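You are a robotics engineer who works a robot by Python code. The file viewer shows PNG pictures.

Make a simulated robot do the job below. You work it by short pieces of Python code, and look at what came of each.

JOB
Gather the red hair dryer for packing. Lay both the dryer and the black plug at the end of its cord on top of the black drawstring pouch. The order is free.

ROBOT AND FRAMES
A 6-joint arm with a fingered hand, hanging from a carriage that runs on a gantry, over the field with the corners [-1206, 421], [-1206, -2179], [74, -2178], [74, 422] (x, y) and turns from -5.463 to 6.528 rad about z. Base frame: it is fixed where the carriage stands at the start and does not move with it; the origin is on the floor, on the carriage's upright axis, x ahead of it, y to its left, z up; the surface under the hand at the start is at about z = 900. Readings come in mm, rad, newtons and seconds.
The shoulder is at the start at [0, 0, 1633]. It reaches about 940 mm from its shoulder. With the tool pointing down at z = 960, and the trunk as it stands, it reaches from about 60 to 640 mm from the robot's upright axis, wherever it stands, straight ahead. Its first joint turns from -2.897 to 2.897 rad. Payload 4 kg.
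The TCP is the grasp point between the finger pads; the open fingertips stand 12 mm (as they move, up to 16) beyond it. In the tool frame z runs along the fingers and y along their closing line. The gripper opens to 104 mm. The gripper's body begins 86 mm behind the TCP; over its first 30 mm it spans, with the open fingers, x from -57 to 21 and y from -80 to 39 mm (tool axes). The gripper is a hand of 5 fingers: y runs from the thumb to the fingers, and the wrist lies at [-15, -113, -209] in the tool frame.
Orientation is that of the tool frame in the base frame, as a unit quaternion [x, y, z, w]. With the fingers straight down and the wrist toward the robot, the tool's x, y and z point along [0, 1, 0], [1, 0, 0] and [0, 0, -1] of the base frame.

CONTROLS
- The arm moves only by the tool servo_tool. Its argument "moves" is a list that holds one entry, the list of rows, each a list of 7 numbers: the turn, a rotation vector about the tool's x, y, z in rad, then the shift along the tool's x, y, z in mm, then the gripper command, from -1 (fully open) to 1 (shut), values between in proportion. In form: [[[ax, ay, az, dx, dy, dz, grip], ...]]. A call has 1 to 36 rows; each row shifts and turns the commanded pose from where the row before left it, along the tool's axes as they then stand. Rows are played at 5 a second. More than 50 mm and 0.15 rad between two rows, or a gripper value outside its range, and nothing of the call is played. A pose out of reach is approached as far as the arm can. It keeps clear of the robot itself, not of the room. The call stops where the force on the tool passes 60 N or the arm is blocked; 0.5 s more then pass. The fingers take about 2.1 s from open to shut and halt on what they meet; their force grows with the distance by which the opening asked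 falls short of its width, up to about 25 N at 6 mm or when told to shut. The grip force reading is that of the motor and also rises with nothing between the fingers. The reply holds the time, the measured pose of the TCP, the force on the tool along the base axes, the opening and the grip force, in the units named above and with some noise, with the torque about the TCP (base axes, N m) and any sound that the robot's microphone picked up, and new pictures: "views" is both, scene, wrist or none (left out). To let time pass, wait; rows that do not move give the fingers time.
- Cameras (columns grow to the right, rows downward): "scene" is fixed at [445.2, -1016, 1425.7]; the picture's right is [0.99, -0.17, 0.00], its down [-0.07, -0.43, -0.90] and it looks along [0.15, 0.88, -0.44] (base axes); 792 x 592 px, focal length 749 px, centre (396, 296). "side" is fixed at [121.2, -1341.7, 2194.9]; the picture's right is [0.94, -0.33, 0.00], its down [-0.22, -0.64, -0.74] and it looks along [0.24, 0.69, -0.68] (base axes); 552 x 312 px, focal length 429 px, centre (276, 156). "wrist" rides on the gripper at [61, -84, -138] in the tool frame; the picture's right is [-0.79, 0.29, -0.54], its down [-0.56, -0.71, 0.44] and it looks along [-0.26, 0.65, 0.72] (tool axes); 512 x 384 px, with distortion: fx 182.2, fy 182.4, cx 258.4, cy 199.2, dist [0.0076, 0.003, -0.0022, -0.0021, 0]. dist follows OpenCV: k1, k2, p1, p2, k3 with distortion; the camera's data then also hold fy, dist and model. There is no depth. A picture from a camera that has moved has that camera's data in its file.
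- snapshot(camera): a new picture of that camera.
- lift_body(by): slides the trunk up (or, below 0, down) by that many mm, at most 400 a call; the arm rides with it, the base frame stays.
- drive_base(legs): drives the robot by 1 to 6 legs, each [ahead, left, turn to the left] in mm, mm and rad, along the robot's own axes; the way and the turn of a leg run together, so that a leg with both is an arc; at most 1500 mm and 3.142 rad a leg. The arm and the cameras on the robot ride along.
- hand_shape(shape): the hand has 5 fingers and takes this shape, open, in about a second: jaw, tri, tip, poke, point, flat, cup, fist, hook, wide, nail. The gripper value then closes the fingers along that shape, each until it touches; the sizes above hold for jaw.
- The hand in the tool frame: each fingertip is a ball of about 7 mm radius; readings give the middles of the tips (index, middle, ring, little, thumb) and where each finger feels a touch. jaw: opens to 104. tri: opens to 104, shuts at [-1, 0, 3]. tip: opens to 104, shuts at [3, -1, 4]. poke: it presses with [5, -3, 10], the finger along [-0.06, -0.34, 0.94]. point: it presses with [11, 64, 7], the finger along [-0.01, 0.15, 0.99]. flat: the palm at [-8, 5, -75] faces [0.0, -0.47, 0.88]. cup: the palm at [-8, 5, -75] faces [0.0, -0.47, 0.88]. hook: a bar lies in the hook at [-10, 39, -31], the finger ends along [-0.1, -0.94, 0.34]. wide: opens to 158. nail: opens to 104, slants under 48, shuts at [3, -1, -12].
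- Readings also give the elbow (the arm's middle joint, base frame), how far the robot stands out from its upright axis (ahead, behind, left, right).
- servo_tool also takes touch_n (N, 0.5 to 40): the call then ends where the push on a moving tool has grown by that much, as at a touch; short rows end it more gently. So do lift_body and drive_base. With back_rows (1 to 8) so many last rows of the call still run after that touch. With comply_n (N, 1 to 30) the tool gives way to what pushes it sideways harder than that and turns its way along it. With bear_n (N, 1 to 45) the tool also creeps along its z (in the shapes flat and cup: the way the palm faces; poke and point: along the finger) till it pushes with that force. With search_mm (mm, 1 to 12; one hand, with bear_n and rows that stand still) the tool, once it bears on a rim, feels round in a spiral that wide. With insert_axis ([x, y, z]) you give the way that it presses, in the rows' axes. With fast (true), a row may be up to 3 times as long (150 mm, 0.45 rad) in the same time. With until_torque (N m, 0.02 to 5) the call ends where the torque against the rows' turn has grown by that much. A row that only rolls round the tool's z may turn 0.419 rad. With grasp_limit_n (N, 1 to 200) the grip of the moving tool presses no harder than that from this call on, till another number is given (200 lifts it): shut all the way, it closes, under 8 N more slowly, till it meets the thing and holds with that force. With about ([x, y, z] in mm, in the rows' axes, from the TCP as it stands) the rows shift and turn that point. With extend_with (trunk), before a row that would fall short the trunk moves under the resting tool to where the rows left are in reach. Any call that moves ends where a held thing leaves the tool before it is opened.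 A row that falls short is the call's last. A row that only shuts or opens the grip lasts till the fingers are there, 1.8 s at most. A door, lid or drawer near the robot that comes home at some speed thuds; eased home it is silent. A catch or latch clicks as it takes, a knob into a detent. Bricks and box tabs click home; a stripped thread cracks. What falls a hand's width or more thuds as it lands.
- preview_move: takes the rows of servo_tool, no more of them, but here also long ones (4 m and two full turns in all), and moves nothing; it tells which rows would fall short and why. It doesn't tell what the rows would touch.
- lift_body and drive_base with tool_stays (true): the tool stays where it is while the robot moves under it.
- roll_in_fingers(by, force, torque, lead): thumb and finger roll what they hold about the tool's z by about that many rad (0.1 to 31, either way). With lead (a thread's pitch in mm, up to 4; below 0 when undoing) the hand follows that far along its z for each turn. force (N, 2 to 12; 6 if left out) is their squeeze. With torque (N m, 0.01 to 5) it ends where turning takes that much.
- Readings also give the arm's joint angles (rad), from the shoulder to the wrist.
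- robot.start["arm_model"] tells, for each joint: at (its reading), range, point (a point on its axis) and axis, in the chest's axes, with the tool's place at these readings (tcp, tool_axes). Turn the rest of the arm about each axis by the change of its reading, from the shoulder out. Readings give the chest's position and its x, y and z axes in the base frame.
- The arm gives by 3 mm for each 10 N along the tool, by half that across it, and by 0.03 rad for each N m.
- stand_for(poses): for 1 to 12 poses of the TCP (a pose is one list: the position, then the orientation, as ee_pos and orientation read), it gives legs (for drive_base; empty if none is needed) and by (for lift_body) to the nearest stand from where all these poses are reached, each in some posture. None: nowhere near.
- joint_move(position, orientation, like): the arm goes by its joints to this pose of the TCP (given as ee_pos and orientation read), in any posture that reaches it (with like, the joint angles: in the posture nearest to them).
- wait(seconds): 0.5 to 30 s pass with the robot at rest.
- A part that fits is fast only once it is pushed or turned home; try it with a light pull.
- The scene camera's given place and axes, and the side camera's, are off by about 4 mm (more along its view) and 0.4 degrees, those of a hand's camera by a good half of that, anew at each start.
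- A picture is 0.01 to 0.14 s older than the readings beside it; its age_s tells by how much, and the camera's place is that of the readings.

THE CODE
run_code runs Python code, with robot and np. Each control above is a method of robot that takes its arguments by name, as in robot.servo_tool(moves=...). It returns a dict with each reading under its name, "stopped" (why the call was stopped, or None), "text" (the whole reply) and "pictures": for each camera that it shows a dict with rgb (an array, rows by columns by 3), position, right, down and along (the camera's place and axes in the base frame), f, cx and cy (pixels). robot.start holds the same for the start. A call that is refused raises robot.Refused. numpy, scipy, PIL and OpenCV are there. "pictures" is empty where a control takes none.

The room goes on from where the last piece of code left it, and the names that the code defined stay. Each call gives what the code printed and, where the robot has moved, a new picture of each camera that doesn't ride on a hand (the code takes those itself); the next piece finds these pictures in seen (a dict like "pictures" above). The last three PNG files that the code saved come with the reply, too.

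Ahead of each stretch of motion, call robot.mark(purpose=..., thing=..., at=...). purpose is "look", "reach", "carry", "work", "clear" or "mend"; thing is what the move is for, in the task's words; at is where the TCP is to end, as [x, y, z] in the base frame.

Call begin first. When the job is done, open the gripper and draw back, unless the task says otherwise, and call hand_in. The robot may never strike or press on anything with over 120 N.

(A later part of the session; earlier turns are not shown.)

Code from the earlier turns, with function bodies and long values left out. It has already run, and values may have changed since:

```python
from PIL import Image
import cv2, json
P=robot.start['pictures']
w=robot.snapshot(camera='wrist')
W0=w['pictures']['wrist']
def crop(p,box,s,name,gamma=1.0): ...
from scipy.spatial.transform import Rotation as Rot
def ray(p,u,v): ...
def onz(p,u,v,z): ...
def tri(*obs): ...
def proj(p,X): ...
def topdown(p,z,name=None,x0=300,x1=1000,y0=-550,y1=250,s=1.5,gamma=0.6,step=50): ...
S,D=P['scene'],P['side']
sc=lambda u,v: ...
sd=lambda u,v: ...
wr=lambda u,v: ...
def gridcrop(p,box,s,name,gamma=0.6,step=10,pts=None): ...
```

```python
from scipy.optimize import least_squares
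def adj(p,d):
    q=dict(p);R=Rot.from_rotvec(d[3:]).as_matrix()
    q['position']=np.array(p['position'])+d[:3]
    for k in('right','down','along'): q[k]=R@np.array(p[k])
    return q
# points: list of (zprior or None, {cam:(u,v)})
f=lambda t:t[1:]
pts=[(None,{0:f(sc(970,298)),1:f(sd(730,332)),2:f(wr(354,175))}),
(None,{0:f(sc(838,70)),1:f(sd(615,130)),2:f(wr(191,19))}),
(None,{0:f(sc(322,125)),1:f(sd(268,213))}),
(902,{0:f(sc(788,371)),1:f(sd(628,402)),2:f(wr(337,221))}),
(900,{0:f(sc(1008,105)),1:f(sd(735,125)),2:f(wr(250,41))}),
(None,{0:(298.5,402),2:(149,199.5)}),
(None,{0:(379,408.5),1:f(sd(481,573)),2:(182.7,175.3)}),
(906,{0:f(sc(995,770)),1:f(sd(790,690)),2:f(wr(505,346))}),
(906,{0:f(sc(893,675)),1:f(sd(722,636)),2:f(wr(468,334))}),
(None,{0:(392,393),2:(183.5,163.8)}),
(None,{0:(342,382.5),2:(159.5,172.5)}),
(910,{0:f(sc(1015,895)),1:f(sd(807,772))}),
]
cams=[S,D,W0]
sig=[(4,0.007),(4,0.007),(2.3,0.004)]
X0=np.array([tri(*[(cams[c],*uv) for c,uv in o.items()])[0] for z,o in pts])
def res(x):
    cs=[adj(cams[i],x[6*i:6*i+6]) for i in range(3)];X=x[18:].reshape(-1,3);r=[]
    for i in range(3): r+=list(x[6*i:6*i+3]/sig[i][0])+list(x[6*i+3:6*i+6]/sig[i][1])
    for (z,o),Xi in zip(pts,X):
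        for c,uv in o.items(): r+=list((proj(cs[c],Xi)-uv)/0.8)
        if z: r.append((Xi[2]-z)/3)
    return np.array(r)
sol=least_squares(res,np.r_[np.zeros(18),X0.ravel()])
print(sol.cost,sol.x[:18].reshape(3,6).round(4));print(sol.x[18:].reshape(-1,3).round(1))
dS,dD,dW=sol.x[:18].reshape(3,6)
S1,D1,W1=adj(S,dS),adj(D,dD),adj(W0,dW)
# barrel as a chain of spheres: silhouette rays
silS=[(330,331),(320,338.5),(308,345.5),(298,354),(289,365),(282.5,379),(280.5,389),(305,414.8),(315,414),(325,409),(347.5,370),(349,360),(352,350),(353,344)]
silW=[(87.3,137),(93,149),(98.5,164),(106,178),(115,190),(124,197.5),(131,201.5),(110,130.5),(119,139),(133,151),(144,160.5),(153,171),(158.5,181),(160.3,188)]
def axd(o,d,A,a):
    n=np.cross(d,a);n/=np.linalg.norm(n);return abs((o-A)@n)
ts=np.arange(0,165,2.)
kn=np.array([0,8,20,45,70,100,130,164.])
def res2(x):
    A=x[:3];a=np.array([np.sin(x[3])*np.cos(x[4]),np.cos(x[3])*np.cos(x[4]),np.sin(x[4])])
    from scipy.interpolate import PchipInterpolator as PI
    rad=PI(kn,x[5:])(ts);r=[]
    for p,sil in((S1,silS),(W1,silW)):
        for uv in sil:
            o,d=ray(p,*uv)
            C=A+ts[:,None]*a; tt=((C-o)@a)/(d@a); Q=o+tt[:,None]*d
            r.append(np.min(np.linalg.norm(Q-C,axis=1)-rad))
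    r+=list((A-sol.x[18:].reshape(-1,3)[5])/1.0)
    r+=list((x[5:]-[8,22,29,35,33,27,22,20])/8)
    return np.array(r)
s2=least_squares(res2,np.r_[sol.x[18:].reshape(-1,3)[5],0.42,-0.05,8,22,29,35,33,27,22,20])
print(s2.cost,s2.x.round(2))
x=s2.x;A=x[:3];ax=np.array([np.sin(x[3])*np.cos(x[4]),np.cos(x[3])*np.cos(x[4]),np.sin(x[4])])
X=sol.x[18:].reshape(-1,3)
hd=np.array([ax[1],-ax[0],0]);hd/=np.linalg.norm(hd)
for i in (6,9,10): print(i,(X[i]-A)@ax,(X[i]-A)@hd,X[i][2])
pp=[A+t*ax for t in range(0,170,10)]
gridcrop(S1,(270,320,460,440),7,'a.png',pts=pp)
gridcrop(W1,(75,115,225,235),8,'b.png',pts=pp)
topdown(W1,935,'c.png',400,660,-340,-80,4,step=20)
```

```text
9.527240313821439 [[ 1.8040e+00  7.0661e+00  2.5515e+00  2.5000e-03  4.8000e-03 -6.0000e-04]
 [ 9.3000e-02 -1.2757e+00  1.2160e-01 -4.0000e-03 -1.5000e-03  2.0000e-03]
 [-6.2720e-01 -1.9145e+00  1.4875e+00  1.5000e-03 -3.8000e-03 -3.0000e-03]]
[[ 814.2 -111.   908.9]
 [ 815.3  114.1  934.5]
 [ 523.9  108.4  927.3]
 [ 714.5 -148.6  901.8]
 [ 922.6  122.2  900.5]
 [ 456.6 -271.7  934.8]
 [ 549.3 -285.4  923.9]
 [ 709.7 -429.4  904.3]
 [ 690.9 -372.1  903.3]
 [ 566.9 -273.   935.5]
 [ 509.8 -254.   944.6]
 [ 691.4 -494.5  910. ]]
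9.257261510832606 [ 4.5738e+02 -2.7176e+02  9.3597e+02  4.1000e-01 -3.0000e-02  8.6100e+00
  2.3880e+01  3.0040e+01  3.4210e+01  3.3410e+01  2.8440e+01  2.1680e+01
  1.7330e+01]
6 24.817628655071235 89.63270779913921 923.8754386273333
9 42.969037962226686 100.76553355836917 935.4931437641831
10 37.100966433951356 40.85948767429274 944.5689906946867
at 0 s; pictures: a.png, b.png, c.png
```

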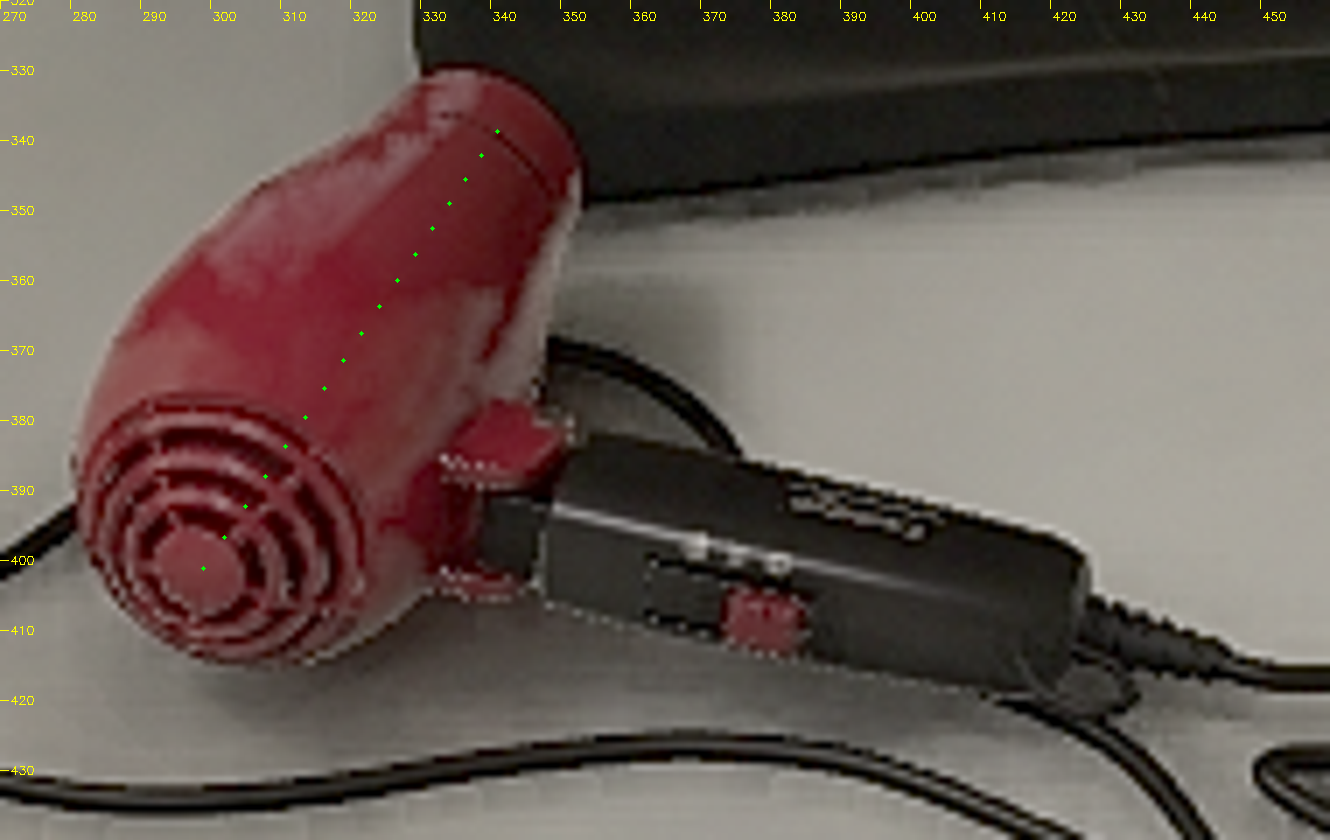

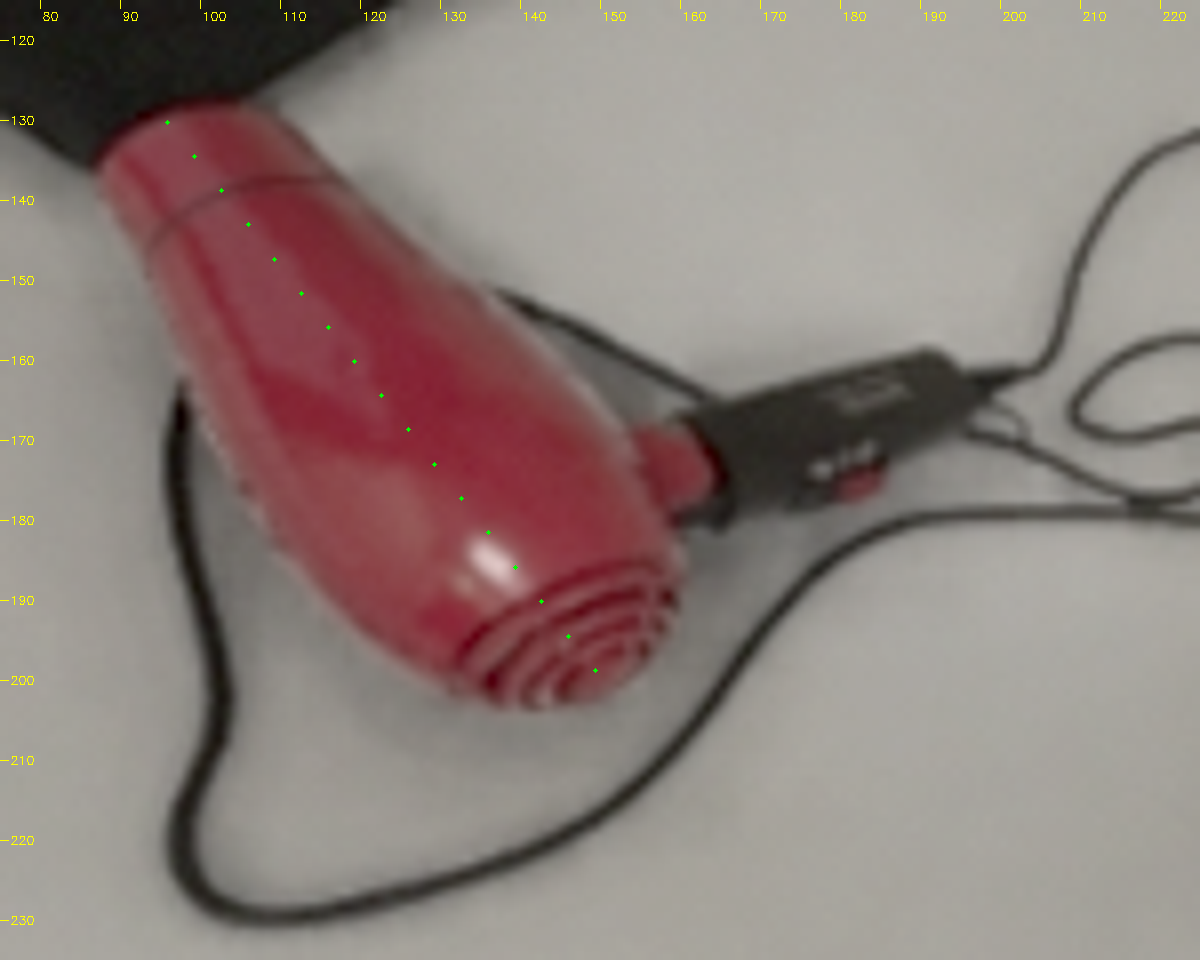

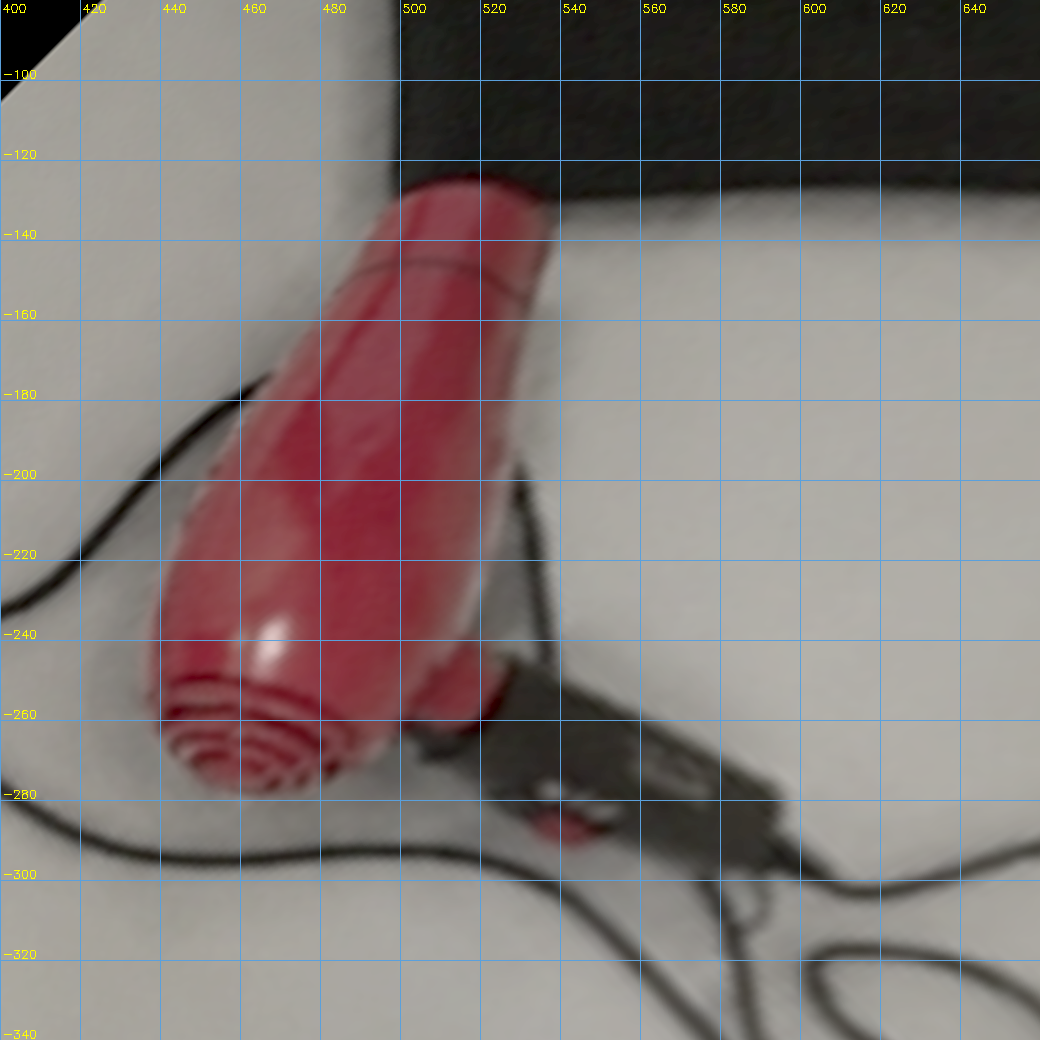

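```python
AM=robot.start['arm_model']
at=np.array(AM['at']);rng=np.array(AM['range']);JP=np.array(AM['point']);JA=np.array(AM['axis'])
T0=np.eye(4);T0[:3,:3]=Rot.from_matrix(np.array(AM['tool_axes']).T).as_matrix();T0[:3,3]=AM['tcp']
def fk(q,base):
    T=np.eye(4);T[:3,:3]=Rot.from_euler('z',base[3]).as_matrix();T[:3,3]=base[:3];ps=[]
    for i in range(7):
        ps.append(T[:3,:3]@JP[i]+T[:3,3])
        if i==2: continue
        R=Rot.from_rotvec(JA[i]/np.linalg.norm(JA[i])*(q[i]-at[i])).as_matrix()
        M=np.eye(4);M[:3,:3]=R;M[:3,3]=JP[i]-R@JP[i];T=T@M
    return T@T0,np.array(ps)
idx=[0,1,3,4,5,6]
def ik(p,R,base,q0):
    def r(x):
        q=np.zeros(7);q[idx]=x;T,_=fk(q,base)
        return np.r_[T[:3,3]-p,200*Rot.from_matrix(T[:3,:3]@R.T).as_rotvec()]
    s=least_squares(r,np.clip(np.array(q0)[idx],rng[idx,0]+1e-4,rng[idx,1]-1e-4),bounds=(rng[idx,0],rng[idx,1]))
    q=np.zeros(7);q[idx]=s.x;return q,np.linalg.norm(s.fun)
def Rpsi(psi,tx=0,ty=0):
    R=np.array([[-np.sin(psi),np.cos(psi),0],[np.cos(psi),np.sin(psi),0],[0,0,-1.]]).T
    return R@Rot.from_rotvec([tx,ty,0]).as_matrix()
G=A+76*ax;print(G)
keys={'grasp':([G[0],G[1],930],-0.41),'place':([640,-12,945],0.15),'plug':([693,-490,905],-0.25),'plugpl':([560,-20,915],1.0)}
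np.set_printoptions(suppress=True,precision=2,linewidth=160)
for base in ([0,0,1633,0],[0,0,1450,0],[70,-200,1633,0],[70,-200,1500,0],[70,-300,1500,0],[0,-250,1450,0]):
    print(base)
    for k,(p,psi) in keys.items():
        q,e=ik(np.array(p),Rpsi(psi),base,at);T,ps=fk(q,base)
        print('  ',k,round(e,1),q,ps[3:].round(0).tolist())
poses=[list(p)+list(Rot.from_matrix(Rpsi(psi)).as_quat()) for p,psi in keys.values()]
print(robot.stand_for(poses=poses[:2])['text']);print(robot.stand_for(poses=poses)['text'])
```

```text
[ 487.9749087  -202.220289    933.86704423]
[0, 0, 1633, 0]
   grasp 0.0 [ 0.43  0.22  0.    1.04 -0.01 -0.61 -0.01] [[107.0, -49.0, 1274.0], [310.0, -141.0, 1163.0], [378.0, -171.0, 1139.0], [417.0, -188.0, 1083.0]]
   place 11.2 [ 0.1   0.73  0.    0.21 -0.14 -0.29 -0.16] [[278.0, -27.0, 1379.0], [455.0, -45.0, 1205.0], [518.0, -40.0, 1159.0], [561.0, -35.0, 1104.0]]
   plug 189.9 [ 0.65  0.81  0.    0.21 -0.09 -0.17 -0.29] [[236.0, -181.0, 1401.0], [387.0, -297.0, 1241.0], [445.0, -332.0, 1200.0], [490.0, -358.0, 1154.0]]
   plugpl 32.3 [ 0.3   0.7   0.    0.18 -0.63 -0.48 -0.87] [[260.0, -80.0, 1371.0], [418.0, -128.0, 1185.0], [478.0, -99.0, 1144.0], [506.0, -69.0, 1087.0]]
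[0, 0, 1450, 0]
   grasp 0.0 [ 0.43  0.15  0.    1.71 -0.04 -1.21  0.02] [[85.0, -39.0, 1084.0], [309.0, -142.0, 1117.0], [378.0, -171.0, 1139.0], [417.0, -188.0, 1083.0]]
   place 0.0 [ 0.14  0.49  0.    1.25 -0.38 -1.09  0.1 ] [[209.0, -29.0, 1136.0], [455.0, -62.0, 1142.0], [530.0, -44.0, 1154.0], [572.0, -38.0, 1098.0]]
   plug 98.7 [ 0.68  1.    0.    0.21 -0.16 -0.38 -0.25] [[263.0, -210.0, 1278.0], [432.0, -346.0, 1157.0], [496.0, -382.0, 1130.0], [542.0, -405.0, 1083.0]]
   plugpl 0.0 [ 0.38  0.65  0.    0.88 -1.32 -0.92 -0.07] [[239.0, -96.0, 1174.0], [465.0, -187.0, 1125.0], [511.0, -124.0, 1124.0], [534.0, -88.0, 1068.0]]
[70, -200, 1633, 0]
   grasp 0.0 [-0.21 -0.07  0.    1.38  0.48 -0.71  0.19] [[81.0, -198.0, 1255.0], [305.0, -150.0, 1157.0], [378.0, -171.0, 1139.0], [417.0, -188.0, 1083.0]]
   place 0.0 [-0.35  0.46  0.    0.71  0.14 -0.53  0.09] [[260.0, -131.0, 1314.0], [459.0, -58.0, 1184.0], [530.0, -44.0, 1154.0], [572.0, -38.0, 1098.0]]
   plug 69.0 [ 0.49  0.71  0.    0.21 -0.09 -0.2  -0.17] [[313.0, -328.0, 1374.0], [467.0, -410.0, 1196.0], [525.0, -433.0, 1149.0], [569.0, -450.0, 1097.0]]
   plugpl 0.0 [-0.07  0.44  0.    0.63 -0.6  -0.55 -0.47] [[262.0, -186.0, 1308.0], [458.0, -172.0, 1156.0], [511.0, -124.0, 1124.0], [534.0, -88.0, 1068.0]]
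[70, -200, 1500, 0]
   grasp 0.0 [-0.3  -0.08  0.    1.84  0.91 -1.05 -0.24] [[77.0, -198.0, 1122.0], [315.0, -126.0, 1130.0], [378.0, -171.0, 1139.0], [417.0, -188.0, 1083.0]]
   place 0.0 [-0.37  0.34  0.    1.33  0.25 -1.02 -0.04] [[221.0, -142.0, 1159.0], [453.0, -53.0, 1147.0], [530.0, -44.0, 1154.0], [572.0, -38.0, 1098.0]]
   plug 0.0 [ 0.52  0.76  0.    0.49 -0.2  -0.61 -0.11] [[317.0, -343.0, 1253.0], [509.0, -454.0, 1139.0], [579.0, -476.0, 1114.0], [620.0, -487.0, 1058.0]]
   plugpl 0.0 [-0.02  0.32  0.    1.27 -1.   -0.94  0.03] [[224.0, -196.0, 1155.0], [471.0, -190.0, 1123.0], [511.0, -124.0, 1124.0], [534.0, -88.0, 1068.0]]
[70, -300, 1500, 0]
   grasp 58.8 [-0.15  0.2   0.    1.73 -1.47 -1.87  2.  ] [[181.0, -283.0, 1139.0], [421.0, -247.0, 1191.0], [418.0, -169.0, 1194.0], [442.0, -186.0, 1130.0]]
   place 0.0 [-0.57  0.48  0.    1.11  0.43 -0.95 -0.02] [[245.0, -188.0, 1185.0], [453.0, -55.0, 1153.0], [530.0, -44.0, 1154.0], [572.0, -38.0, 1098.0]]
   plug 0.0 [ 0.35  0.53  0.    0.9  -0.08 -0.79 -0.02] [[280.0, -376.0, 1195.0], [505.0, -456.0, 1125.0], [579.0, -476.0, 1114.0], [620.0, -487.0, 1058.0]]
   plugpl 0.0 [-0.27  0.36  0.    1.21 -0.73 -0.93  0.  ] [[232.0, -255.0, 1162.0], [469.0, -189.0, 1124.0], [511.0, -124.0, 1124.0], [534.0, -88.0, 1068.0]]
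[0, -250, 1450, 0]
   grasp 0.0 [-0.4   0.2   0.    1.7   1.26 -1.1  -0.53] [[102.0, -207.0, 1089.0], [328.0, -111.0, 1132.0], [378.0, -171.0, 1139.0], [417.0, -188.0, 1083.0]]
   place 0.0 [-0.41  0.61  0.    1.05  0.3  -1.01 -0.04] [[225.0, -152.0, 1163.0], [453.0, -53.0, 1148.0], [530.0, -44.0, 1154.0], [572.0, -38.0, 1098.0]]
   plug 2.6 [ 0.38  0.97  0.    0.21 -0.09 -0.54 -0.06] [[308.0, -374.0, 1270.0], [507.0, -454.0, 1144.0], [576.0, -475.0, 1115.0], [617.0, -486.0, 1059.0]]
   plugpl 0.0 [-0.12  0.55  0.    1.06 -0.92 -0.95  0.06] [[227.0, -222.0, 1149.0], [472.0, -191.0, 1122.0], [511.0, -124.0, 1124.0], [534.0, -88.0, 1068.0]]
legs: []
by: -300.0
legs: [[0.0, -300.0, 0.0]]
by: -300.0
at 0 s; pictures: scene, side
```

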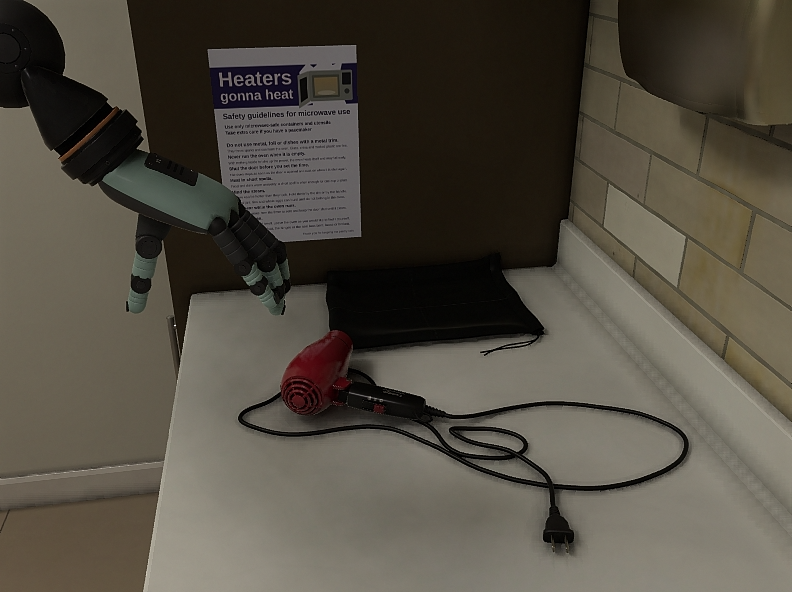

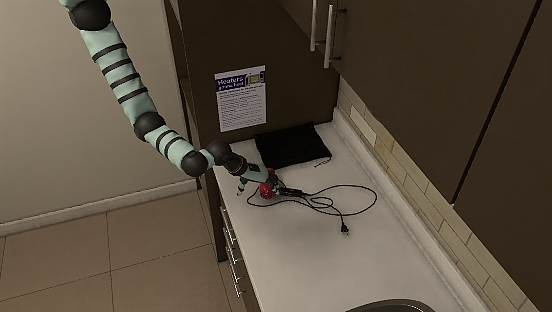

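```python
from scipy.interpolate import CubicSpline, PchipInterpolator
last=robot.start
def pose(r=None):
    r=r or last;return np.array(r['ee_pos'],float),Rot.from_quat(r['orientation']).as_matrix()
def mkrows(ps,Rs,gs,start=None):
    p,R=start or pose();rows=[]
    for p1,R1,g in zip(ps,Rs,gs):
        rows.append([*map(float,Rot.from_matrix(R.T@R1).as_rotvec()),*map(float,R.T@(p1-p)),float(g)]);p,R=p1,R1
    return rows
def path(wps,R1,g0,g1=None,step=30,astep=0.1,rot=(0,1),ease=True,n=None):
    p,R=pose();W=np.array([p]+[np.array(w,float) for w in wps])
    s=np.r_[0,np.cumsum(np.linalg.norm(np.diff(W,axis=0),axis=1)+1e-6)]
    sp=PchipInterpolator(s/s[-1],W);rv=Rot.from_matrix(R.T@R1).as_rotvec()
    k=1.25 if ease else 1
    n=n or int(max(1,np.ceil(k*s[-1]/step),np.ceil(k*np.linalg.norm(rv)/astep/(rot[1]-rot[0]))))
    u=np.arange(1,n+1)/n
    if ease: u=0.5*u+0.5*(3*u**2-2*u**3)
    g1=g0 if g1 is None else g1
    ps=sp(u);Rs=[R@Rot.from_rotvec(rv*np.clip((v-rot[0])/(rot[1]-rot[0]),0,1)).as_matrix() for v in u]
    return mkrows(ps,Rs,g0+(g1-g0)*u)
def show(r):
    global last;last=r;print(r['text'])
def go(rows,**k):
    r=robot.servo_tool(moves=[rows],**k);show(r);return r
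robot.mark(purpose='reach',thing='red hair dryer',at=[488,-202,932])
show(robot.lift_body(by=-100))
show(robot.hand_shape(shape='tri'))
rows=path([[455,-262,1030],[G[0],G[1],1005]],Rpsi(-0.41),-1,step=35)
print(robot.preview_move(moves=[rows])['text'])
r=go(rows,views='both')
Wa=r['pictures']['wrist']
gridcrop(adj(Wa,np.zeros(6)),(0,0,512,384),3,'a.png',step=20,pts=[A+t*ax for t in range(0,160,10)])
crop(r['pictures']['scene'],(170,130,470,450),4,'b.png',0.6)
```

```text
time: 1.8
ee_pos: [382.7, -400.0, 1039.7]
orientation: [0.708, 0.706, 0.0, 0.001]
contact_force: [-0.6, -0.1, -0.3]
torque: [0.0, 0.0, 0.02]
gripper_width: 103.5
gripper_force: 0.1
shape: jaw
fingertips: [[11.0, 58.2, 3.3], [-10.1, 58.3, 3.4], [-31.8, 59.1, 0.7], [-54.7, 54.2, -17.8], [0.3, -58.7, 1.3]]
joint angles: [1.154, 0.552, 0.0, 1.225, -1.428, -0.981, 0.339]
elbow: [92.2, -209.7, 1236.8]
trunk travel left (down, up): [-484.0, 114.0]
robot x, y, heading: [-3.2, 5.9, 0.004]
stands out: [458.0, 94.0, 97.0, 489.0]
chest position: [0.0, 0.0, 1534.6]
chest axes: [[1.0, 0.0, -0.0001], [0.0, 1.0, 0.0001], [0.0001, -0.0001, 1.0]]
time: 2.7
ee_pos: [381.9, -401.4, 1040.1]
orientation: [0.708, 0.706, 0.0, 0.001]
contact_force: [0.4, -0.3, 0.3]
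torque: [0.01, -0.02, 0.02]
gripper_width: 103.6
gripper_force: 0.0
shape: tri
fingertips: [[11.0, 58.2, 3.3], [-10.1, 58.3, 3.4], [-25.8, -7.1, -50.5], [-41.5, -10.1, -57.0], [0.3, -58.7, 1.3]]
joint angles: [1.154, 0.552, 0.0, 1.222, -1.426, -0.981, 0.335]
elbow: [92.2, -209.7, 1236.8]
trunk travel left (down, up): [-484.0, 114.0]
robot x, y, heading: [-3.2, 5.9, 0.004]
stands out: [459.0, 94.0, 97.0, 490.0]
chest position: [0.0, -0.1, 1534.6]
chest axes: [[1.0, 0.0, 0.0], [0.0, 1.0, 0.0], [0.0, 0.0, 1.0]]
every row is in reach
fingertips at the last pose, as now bent (base frame): [[546.0, -214.0, 1002.0], [539.0, -234.0, 1001.0], [472.0, -222.0, 1055.0], [463.0, -236.0, 1062.0], [434.0, -178.0, 1003.0]]
time: 5.0
ee_pos: [489.6, -200.0, 1005.3]
orientation: [0.836, 0.549, 0.0, 0.0]
contact_force: [0.2, 0.0, -0.8]
torque: [0.01, 0.02, -0.02]
gripper_width: 103.6
gripper_force: 0.0
shape: tri
fingertips: [[11.0, 58.2, 3.3], [-10.1, 58.3, 3.4], [-25.2, -7.0, -55.0], [-41.5, -10.4, -61.4], [0.3, -59.5, 2.2]]
joint angles: [0.426, 0.145, 0.0, 1.684, -0.031, -1.18, 0.014]
elbow: [84.1, -37.8, 1167.3]
joints allow a turn about the tool's z of: [0.0, 0.0]
trunk travel left (down, up): [-484.0, 114.0]
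robot x, y, heading: [-3.2, 5.9, 0.004]
stands out: [558.0, 94.0, 94.0, 267.0]
chest position: [0.0, -0.2, 1534.6]
chest axes: [[1.0, 0.0, 0.0], [0.0, 1.0, -0.0001], [0.0, 0.0001, 1.0]]
at 5 s; pictures: scene, side, a.png, b.png
```

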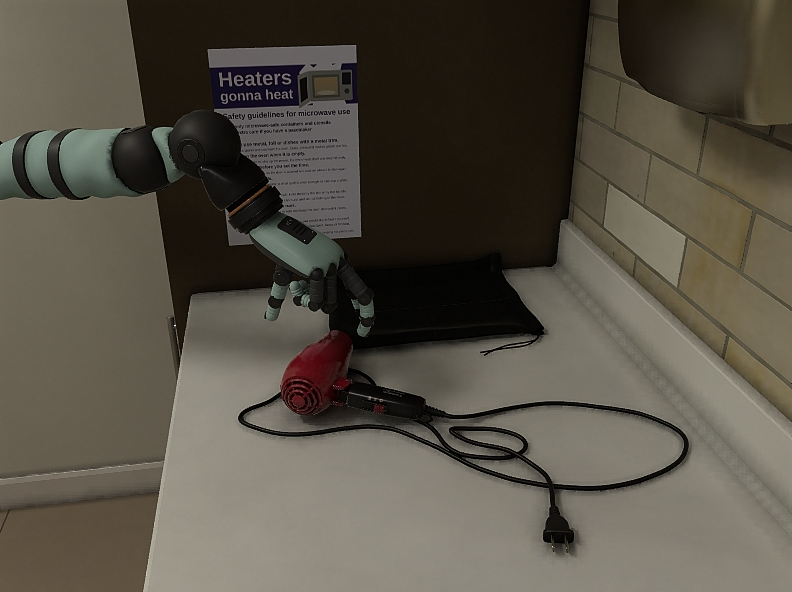

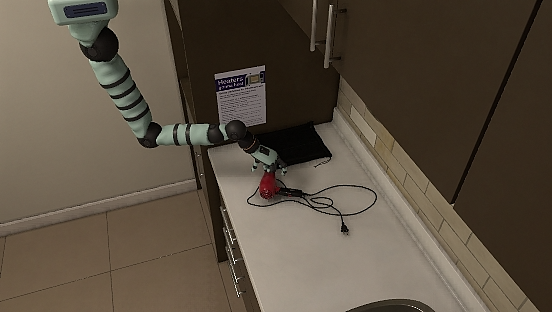

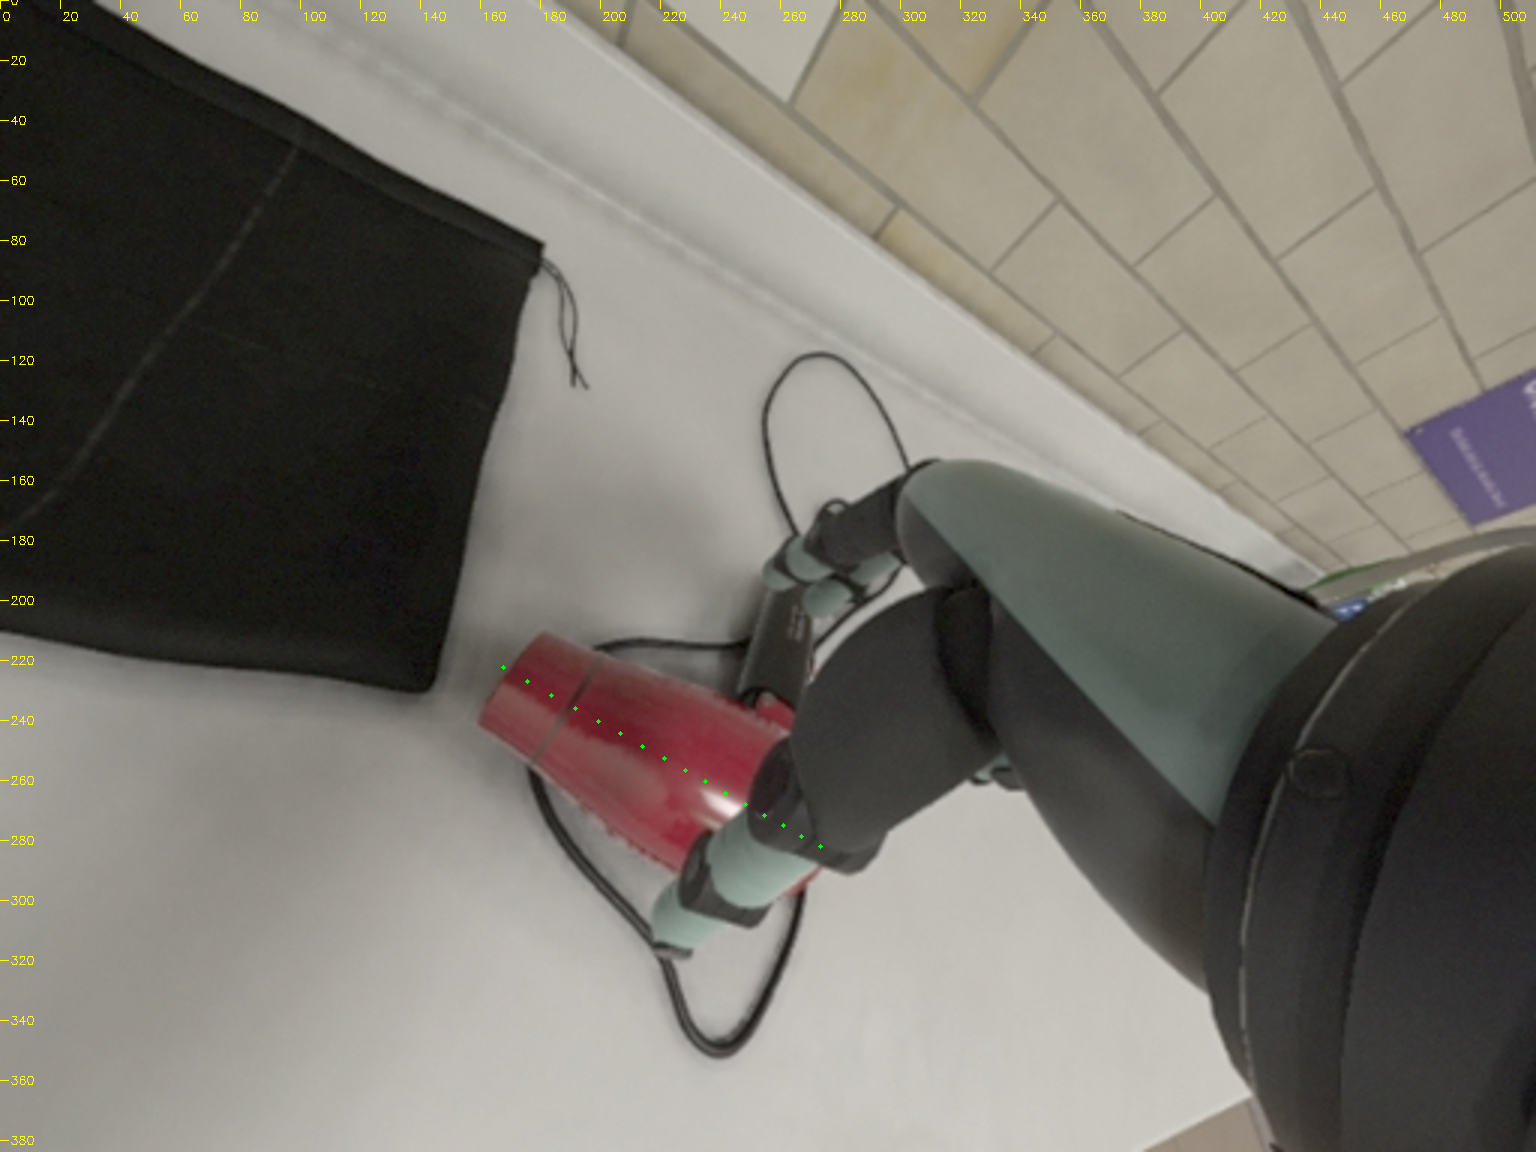

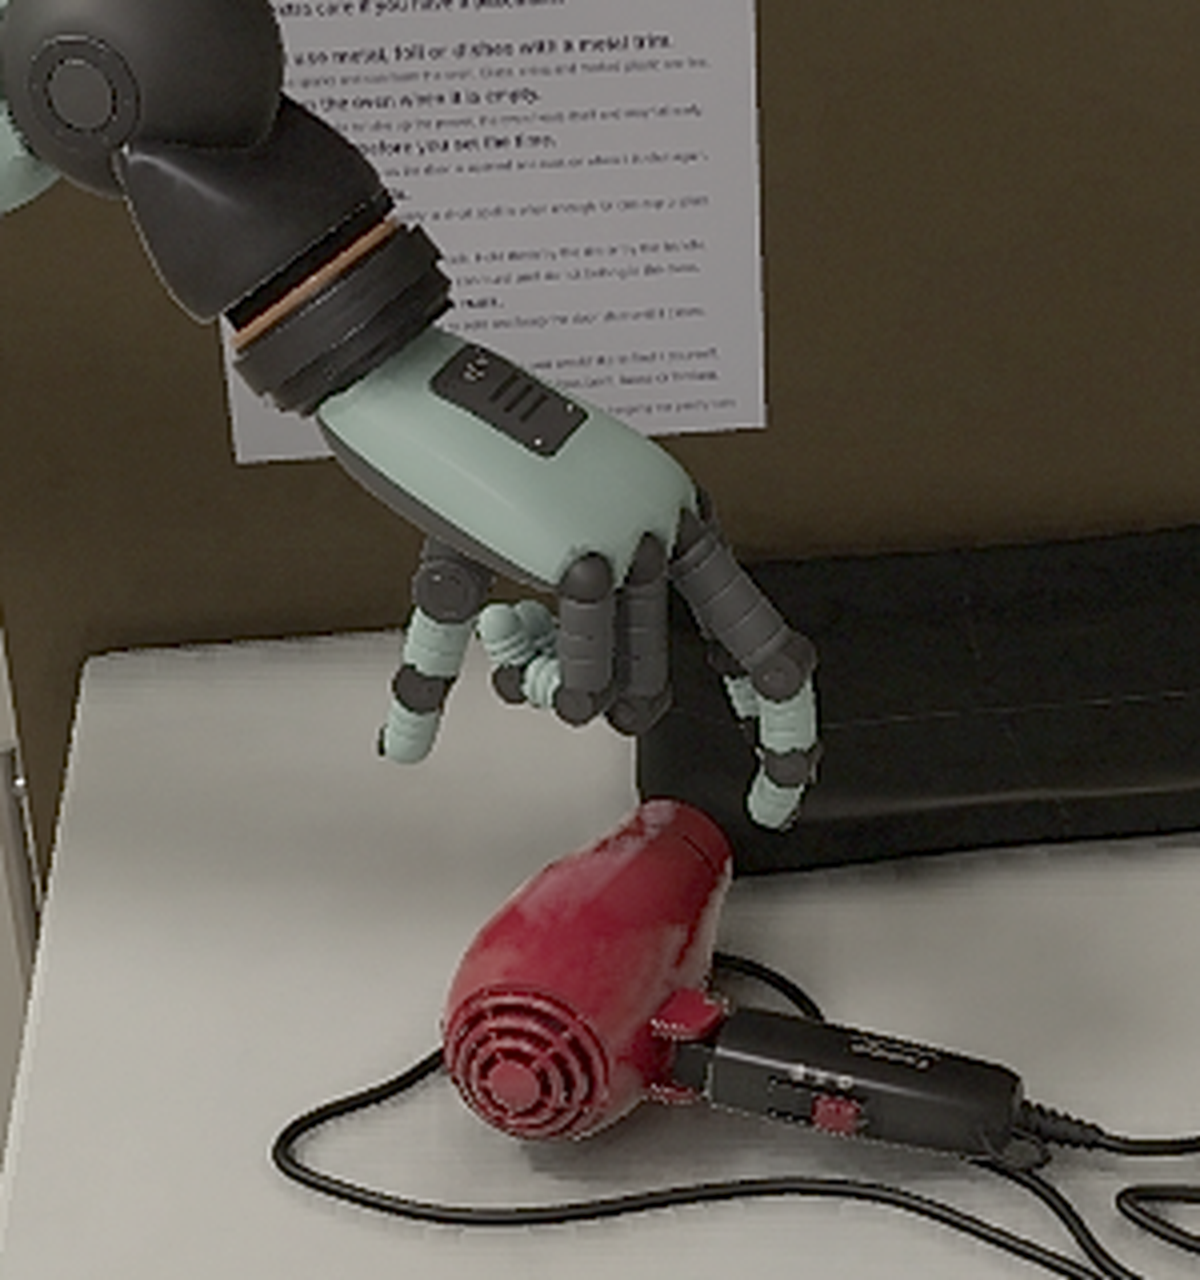

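```python
Sa=adj(r['pictures']['scene'],dS)
p,R=pose()
def ontoolx(cam,u,v,x):
    o,d=ray(cam,u,v);o=R.T@(o-p);d=R.T@d;return o+d*(x-o[0])/d[0]
c=lambda u,v:(170+u/4,130+v/4)
for n,uv,x in (('ringPIP',(638,703),-29),('littlePIP',(582,697),-48),('littleDIP',(513,683),-44),('littletip',(497,623),-41.5),('midtip',(772,805),-10),('thumb',(406,740),0),('midPIP',(783,672),-10),('midDIP',(790,765),-10)):
    print(n,ontoolx(Sa,*c(*uv),x))
# hinge / handle front face from the two wrist views
print(tri((W1,159.5,172.5),(Wa,258,238)),tri((W1,183.5,163.8),(Wa,266,208)))
for uv in((248,228),(251,214),(255,199)):
    for z in (930,938):
        Xq=onz(Wa,*uv,z);print(uv,z,(Xq-A)@ax,(Xq-A)@hd)
gridcrop(Wa,(150,170,300,310),8,'a.png',pts=[A+t*ax for t in range(0,160,10)])
topdown(Wa,934,'b.png',400,660,-340,-80,4,step=20)
```

```text
ringPIP [-29.    24.58 -33.44]
littlePIP [-48.    14.73 -43.58]
littleDIP [-44.    -7.35 -43.57]
littletip [-41.5  -11.93 -60.81]
midtip [-10.    58.28   6.04]
thumb [  0.   -61.67   3.48]
midPIP [-10.    62.73 -38.51]
midDIP [-10.    64.15  -8.12]
(array([ 514.8, -251.5,  935.9]), [0.8, 0.8]) (array([ 568.7, -272.1,  932.9]), [1.2, 1.2])
(248, 228) 930 59.28533269649694 52.04810337109916
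(248, 228) 938 61.98194585439304 46.94525796680251
(251, 214) 930 63.36284097818177 75.69570619192997
(251, 214) 938 65.90659534388726 69.70635271562475
(255, 199) 930 67.02713613223744 105.05440043736009
(255, 199) 938 69.4335223572098 97.96443986656821
at 5 s; pictures: a.png, b.png
```

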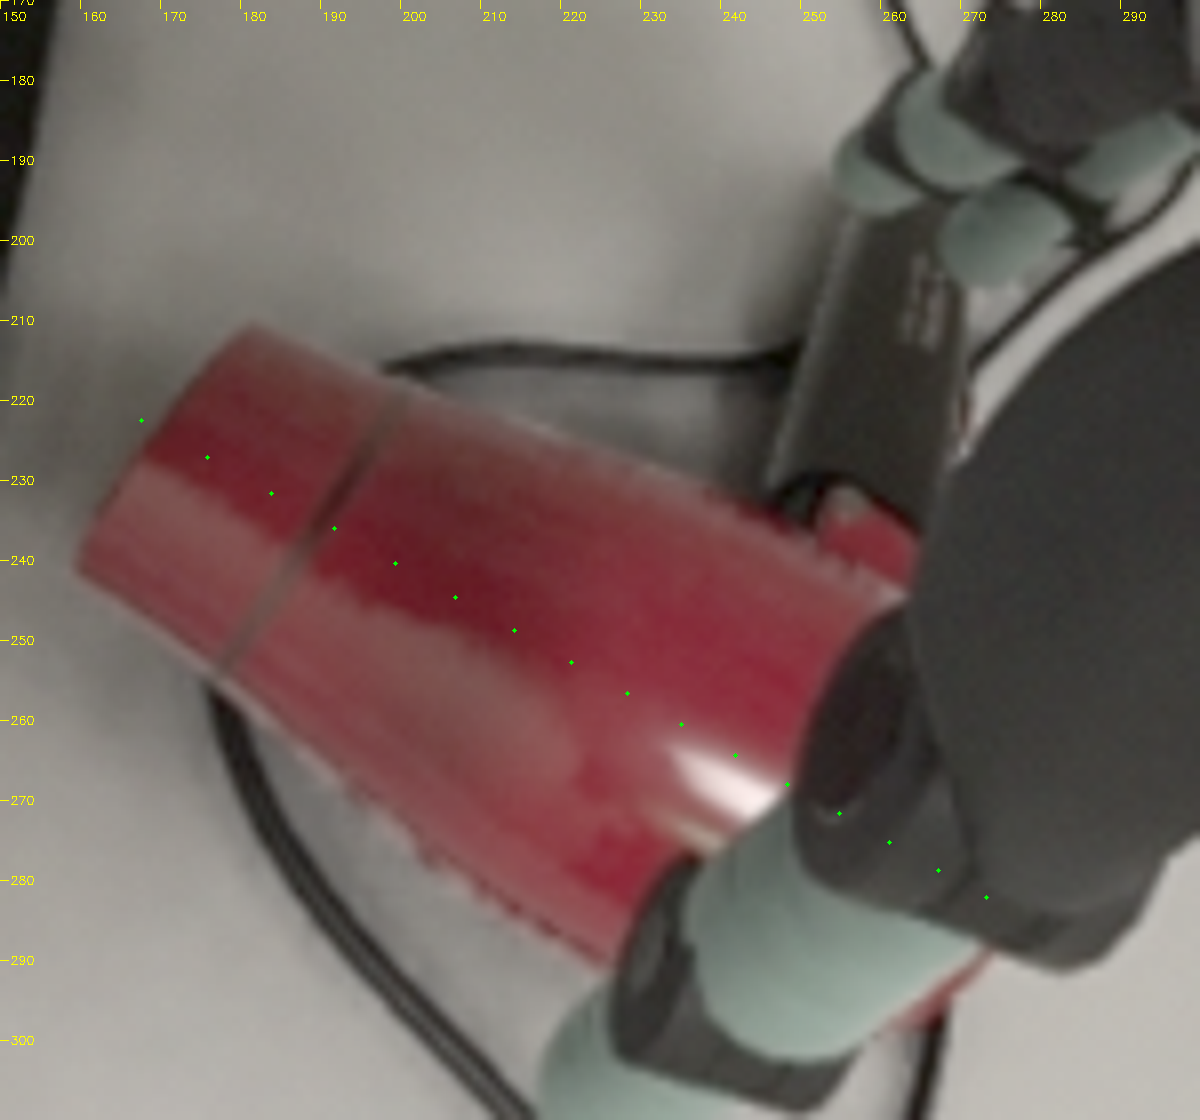

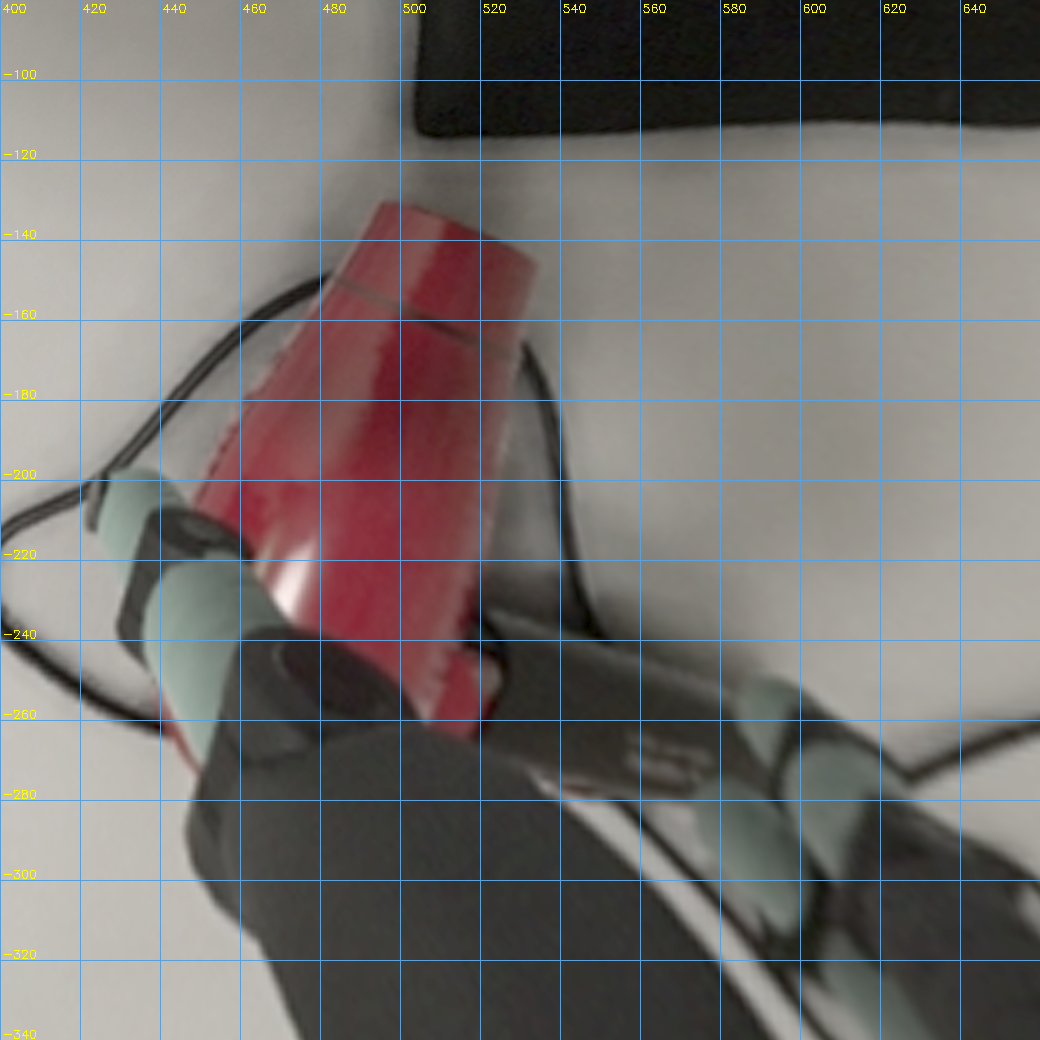

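```python
G=A+79*ax-1*hd
Rg=Rpsi(-0.41,0,-0.17)
robot.mark(purpose='reach',thing='red hair dryer',at=[float(G[0]),float(G[1]),936])
rows=path([[G[0],G[1],948]],Rg,-1,step=18,rot=(0,0.7))
r=go(rows)
rows=path([[G[0],G[1],936]],Rg,-1,step=4,ease=False)
r=go(rows,touch_n=3,views='both')
crop(r['pictures']['scene'],(220,220,470,450),5,'a.png',0.6)
crop(r['pictures']['wrist'],(130,120,380,370),4,'b.png',0.6)
```

```text
time: 6.2
ee_pos: [488.6, -199.4, 946.9]
orientation: [0.832, 0.548, -0.071, 0.045]
contact_force: [-0.3, -0.6, 0.5]
torque: [0.02, -0.04, -0.01]
gripper_width: 103.6
gripper_force: 0.1
shape: tri
fingertips: [[11.0, 58.2, 3.3], [-10.1, 58.3, 3.4], [-25.2, -7.0, -55.0], [-41.5, -10.4, -61.4], [0.3, -59.5, 2.2]]
joint angles: [0.26, 0.154, 0.0, 1.497, 0.405, -0.983, -0.325]
elbow: [89.9, -23.5, 1169.8]
joints allow a turn about the tool's z of: [1.222, -1.745]
trunk travel left (down, up): [-484.0, 114.0]
robot x, y, heading: [-3.2, 5.9, 0.004]
stands out: [560.0, 94.0, 94.0, 253.0]
chest position: [0.0, -0.1, 1534.6]
chest axes: [[1.0, 0.0, 0.0001], [0.0, 1.0, 0.0], [-0.0001, 0.0, 1.0]]
time: 7.1
ee_pos: [486.2, -199.1, 936.7]
orientation: [0.835, 0.543, -0.073, 0.048]
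contact_force: [-0.3, 0.5, 1.0]
torque: [-0.02, 0.02, 0.01]
gripper_width: 103.6
gripper_force: 0.1
shape: tri
fingertips: [[11.0, 58.2, 3.3], [-10.1, 58.3, 3.4], [-25.2, -7.0, -55.0], [-41.5, -10.4, -61.4], [0.3, -59.5, 2.2]]
joint angles: [0.253, 0.15, 0.0, 1.464, 0.412, -0.946, -0.314]
elbow: [90.7, -23.3, 1167.8]
joints allow a turn about the tool's z of: [1.222, -1.571]
trunk travel left (down, up): [-484.0, 114.0]
robot x, y, heading: [-3.2, 5.9, 0.004]
stands out: [558.0, 94.0, 94.0, 253.0]
chest position: [0.0, 0.0, 1534.6]
chest axes: [[1.0, 0.0, 0.0], [0.0, 1.0, 0.0002], [0.0, -0.0002, 1.0]]
at 7 s; pictures: scene, side, a.png, b.png
```

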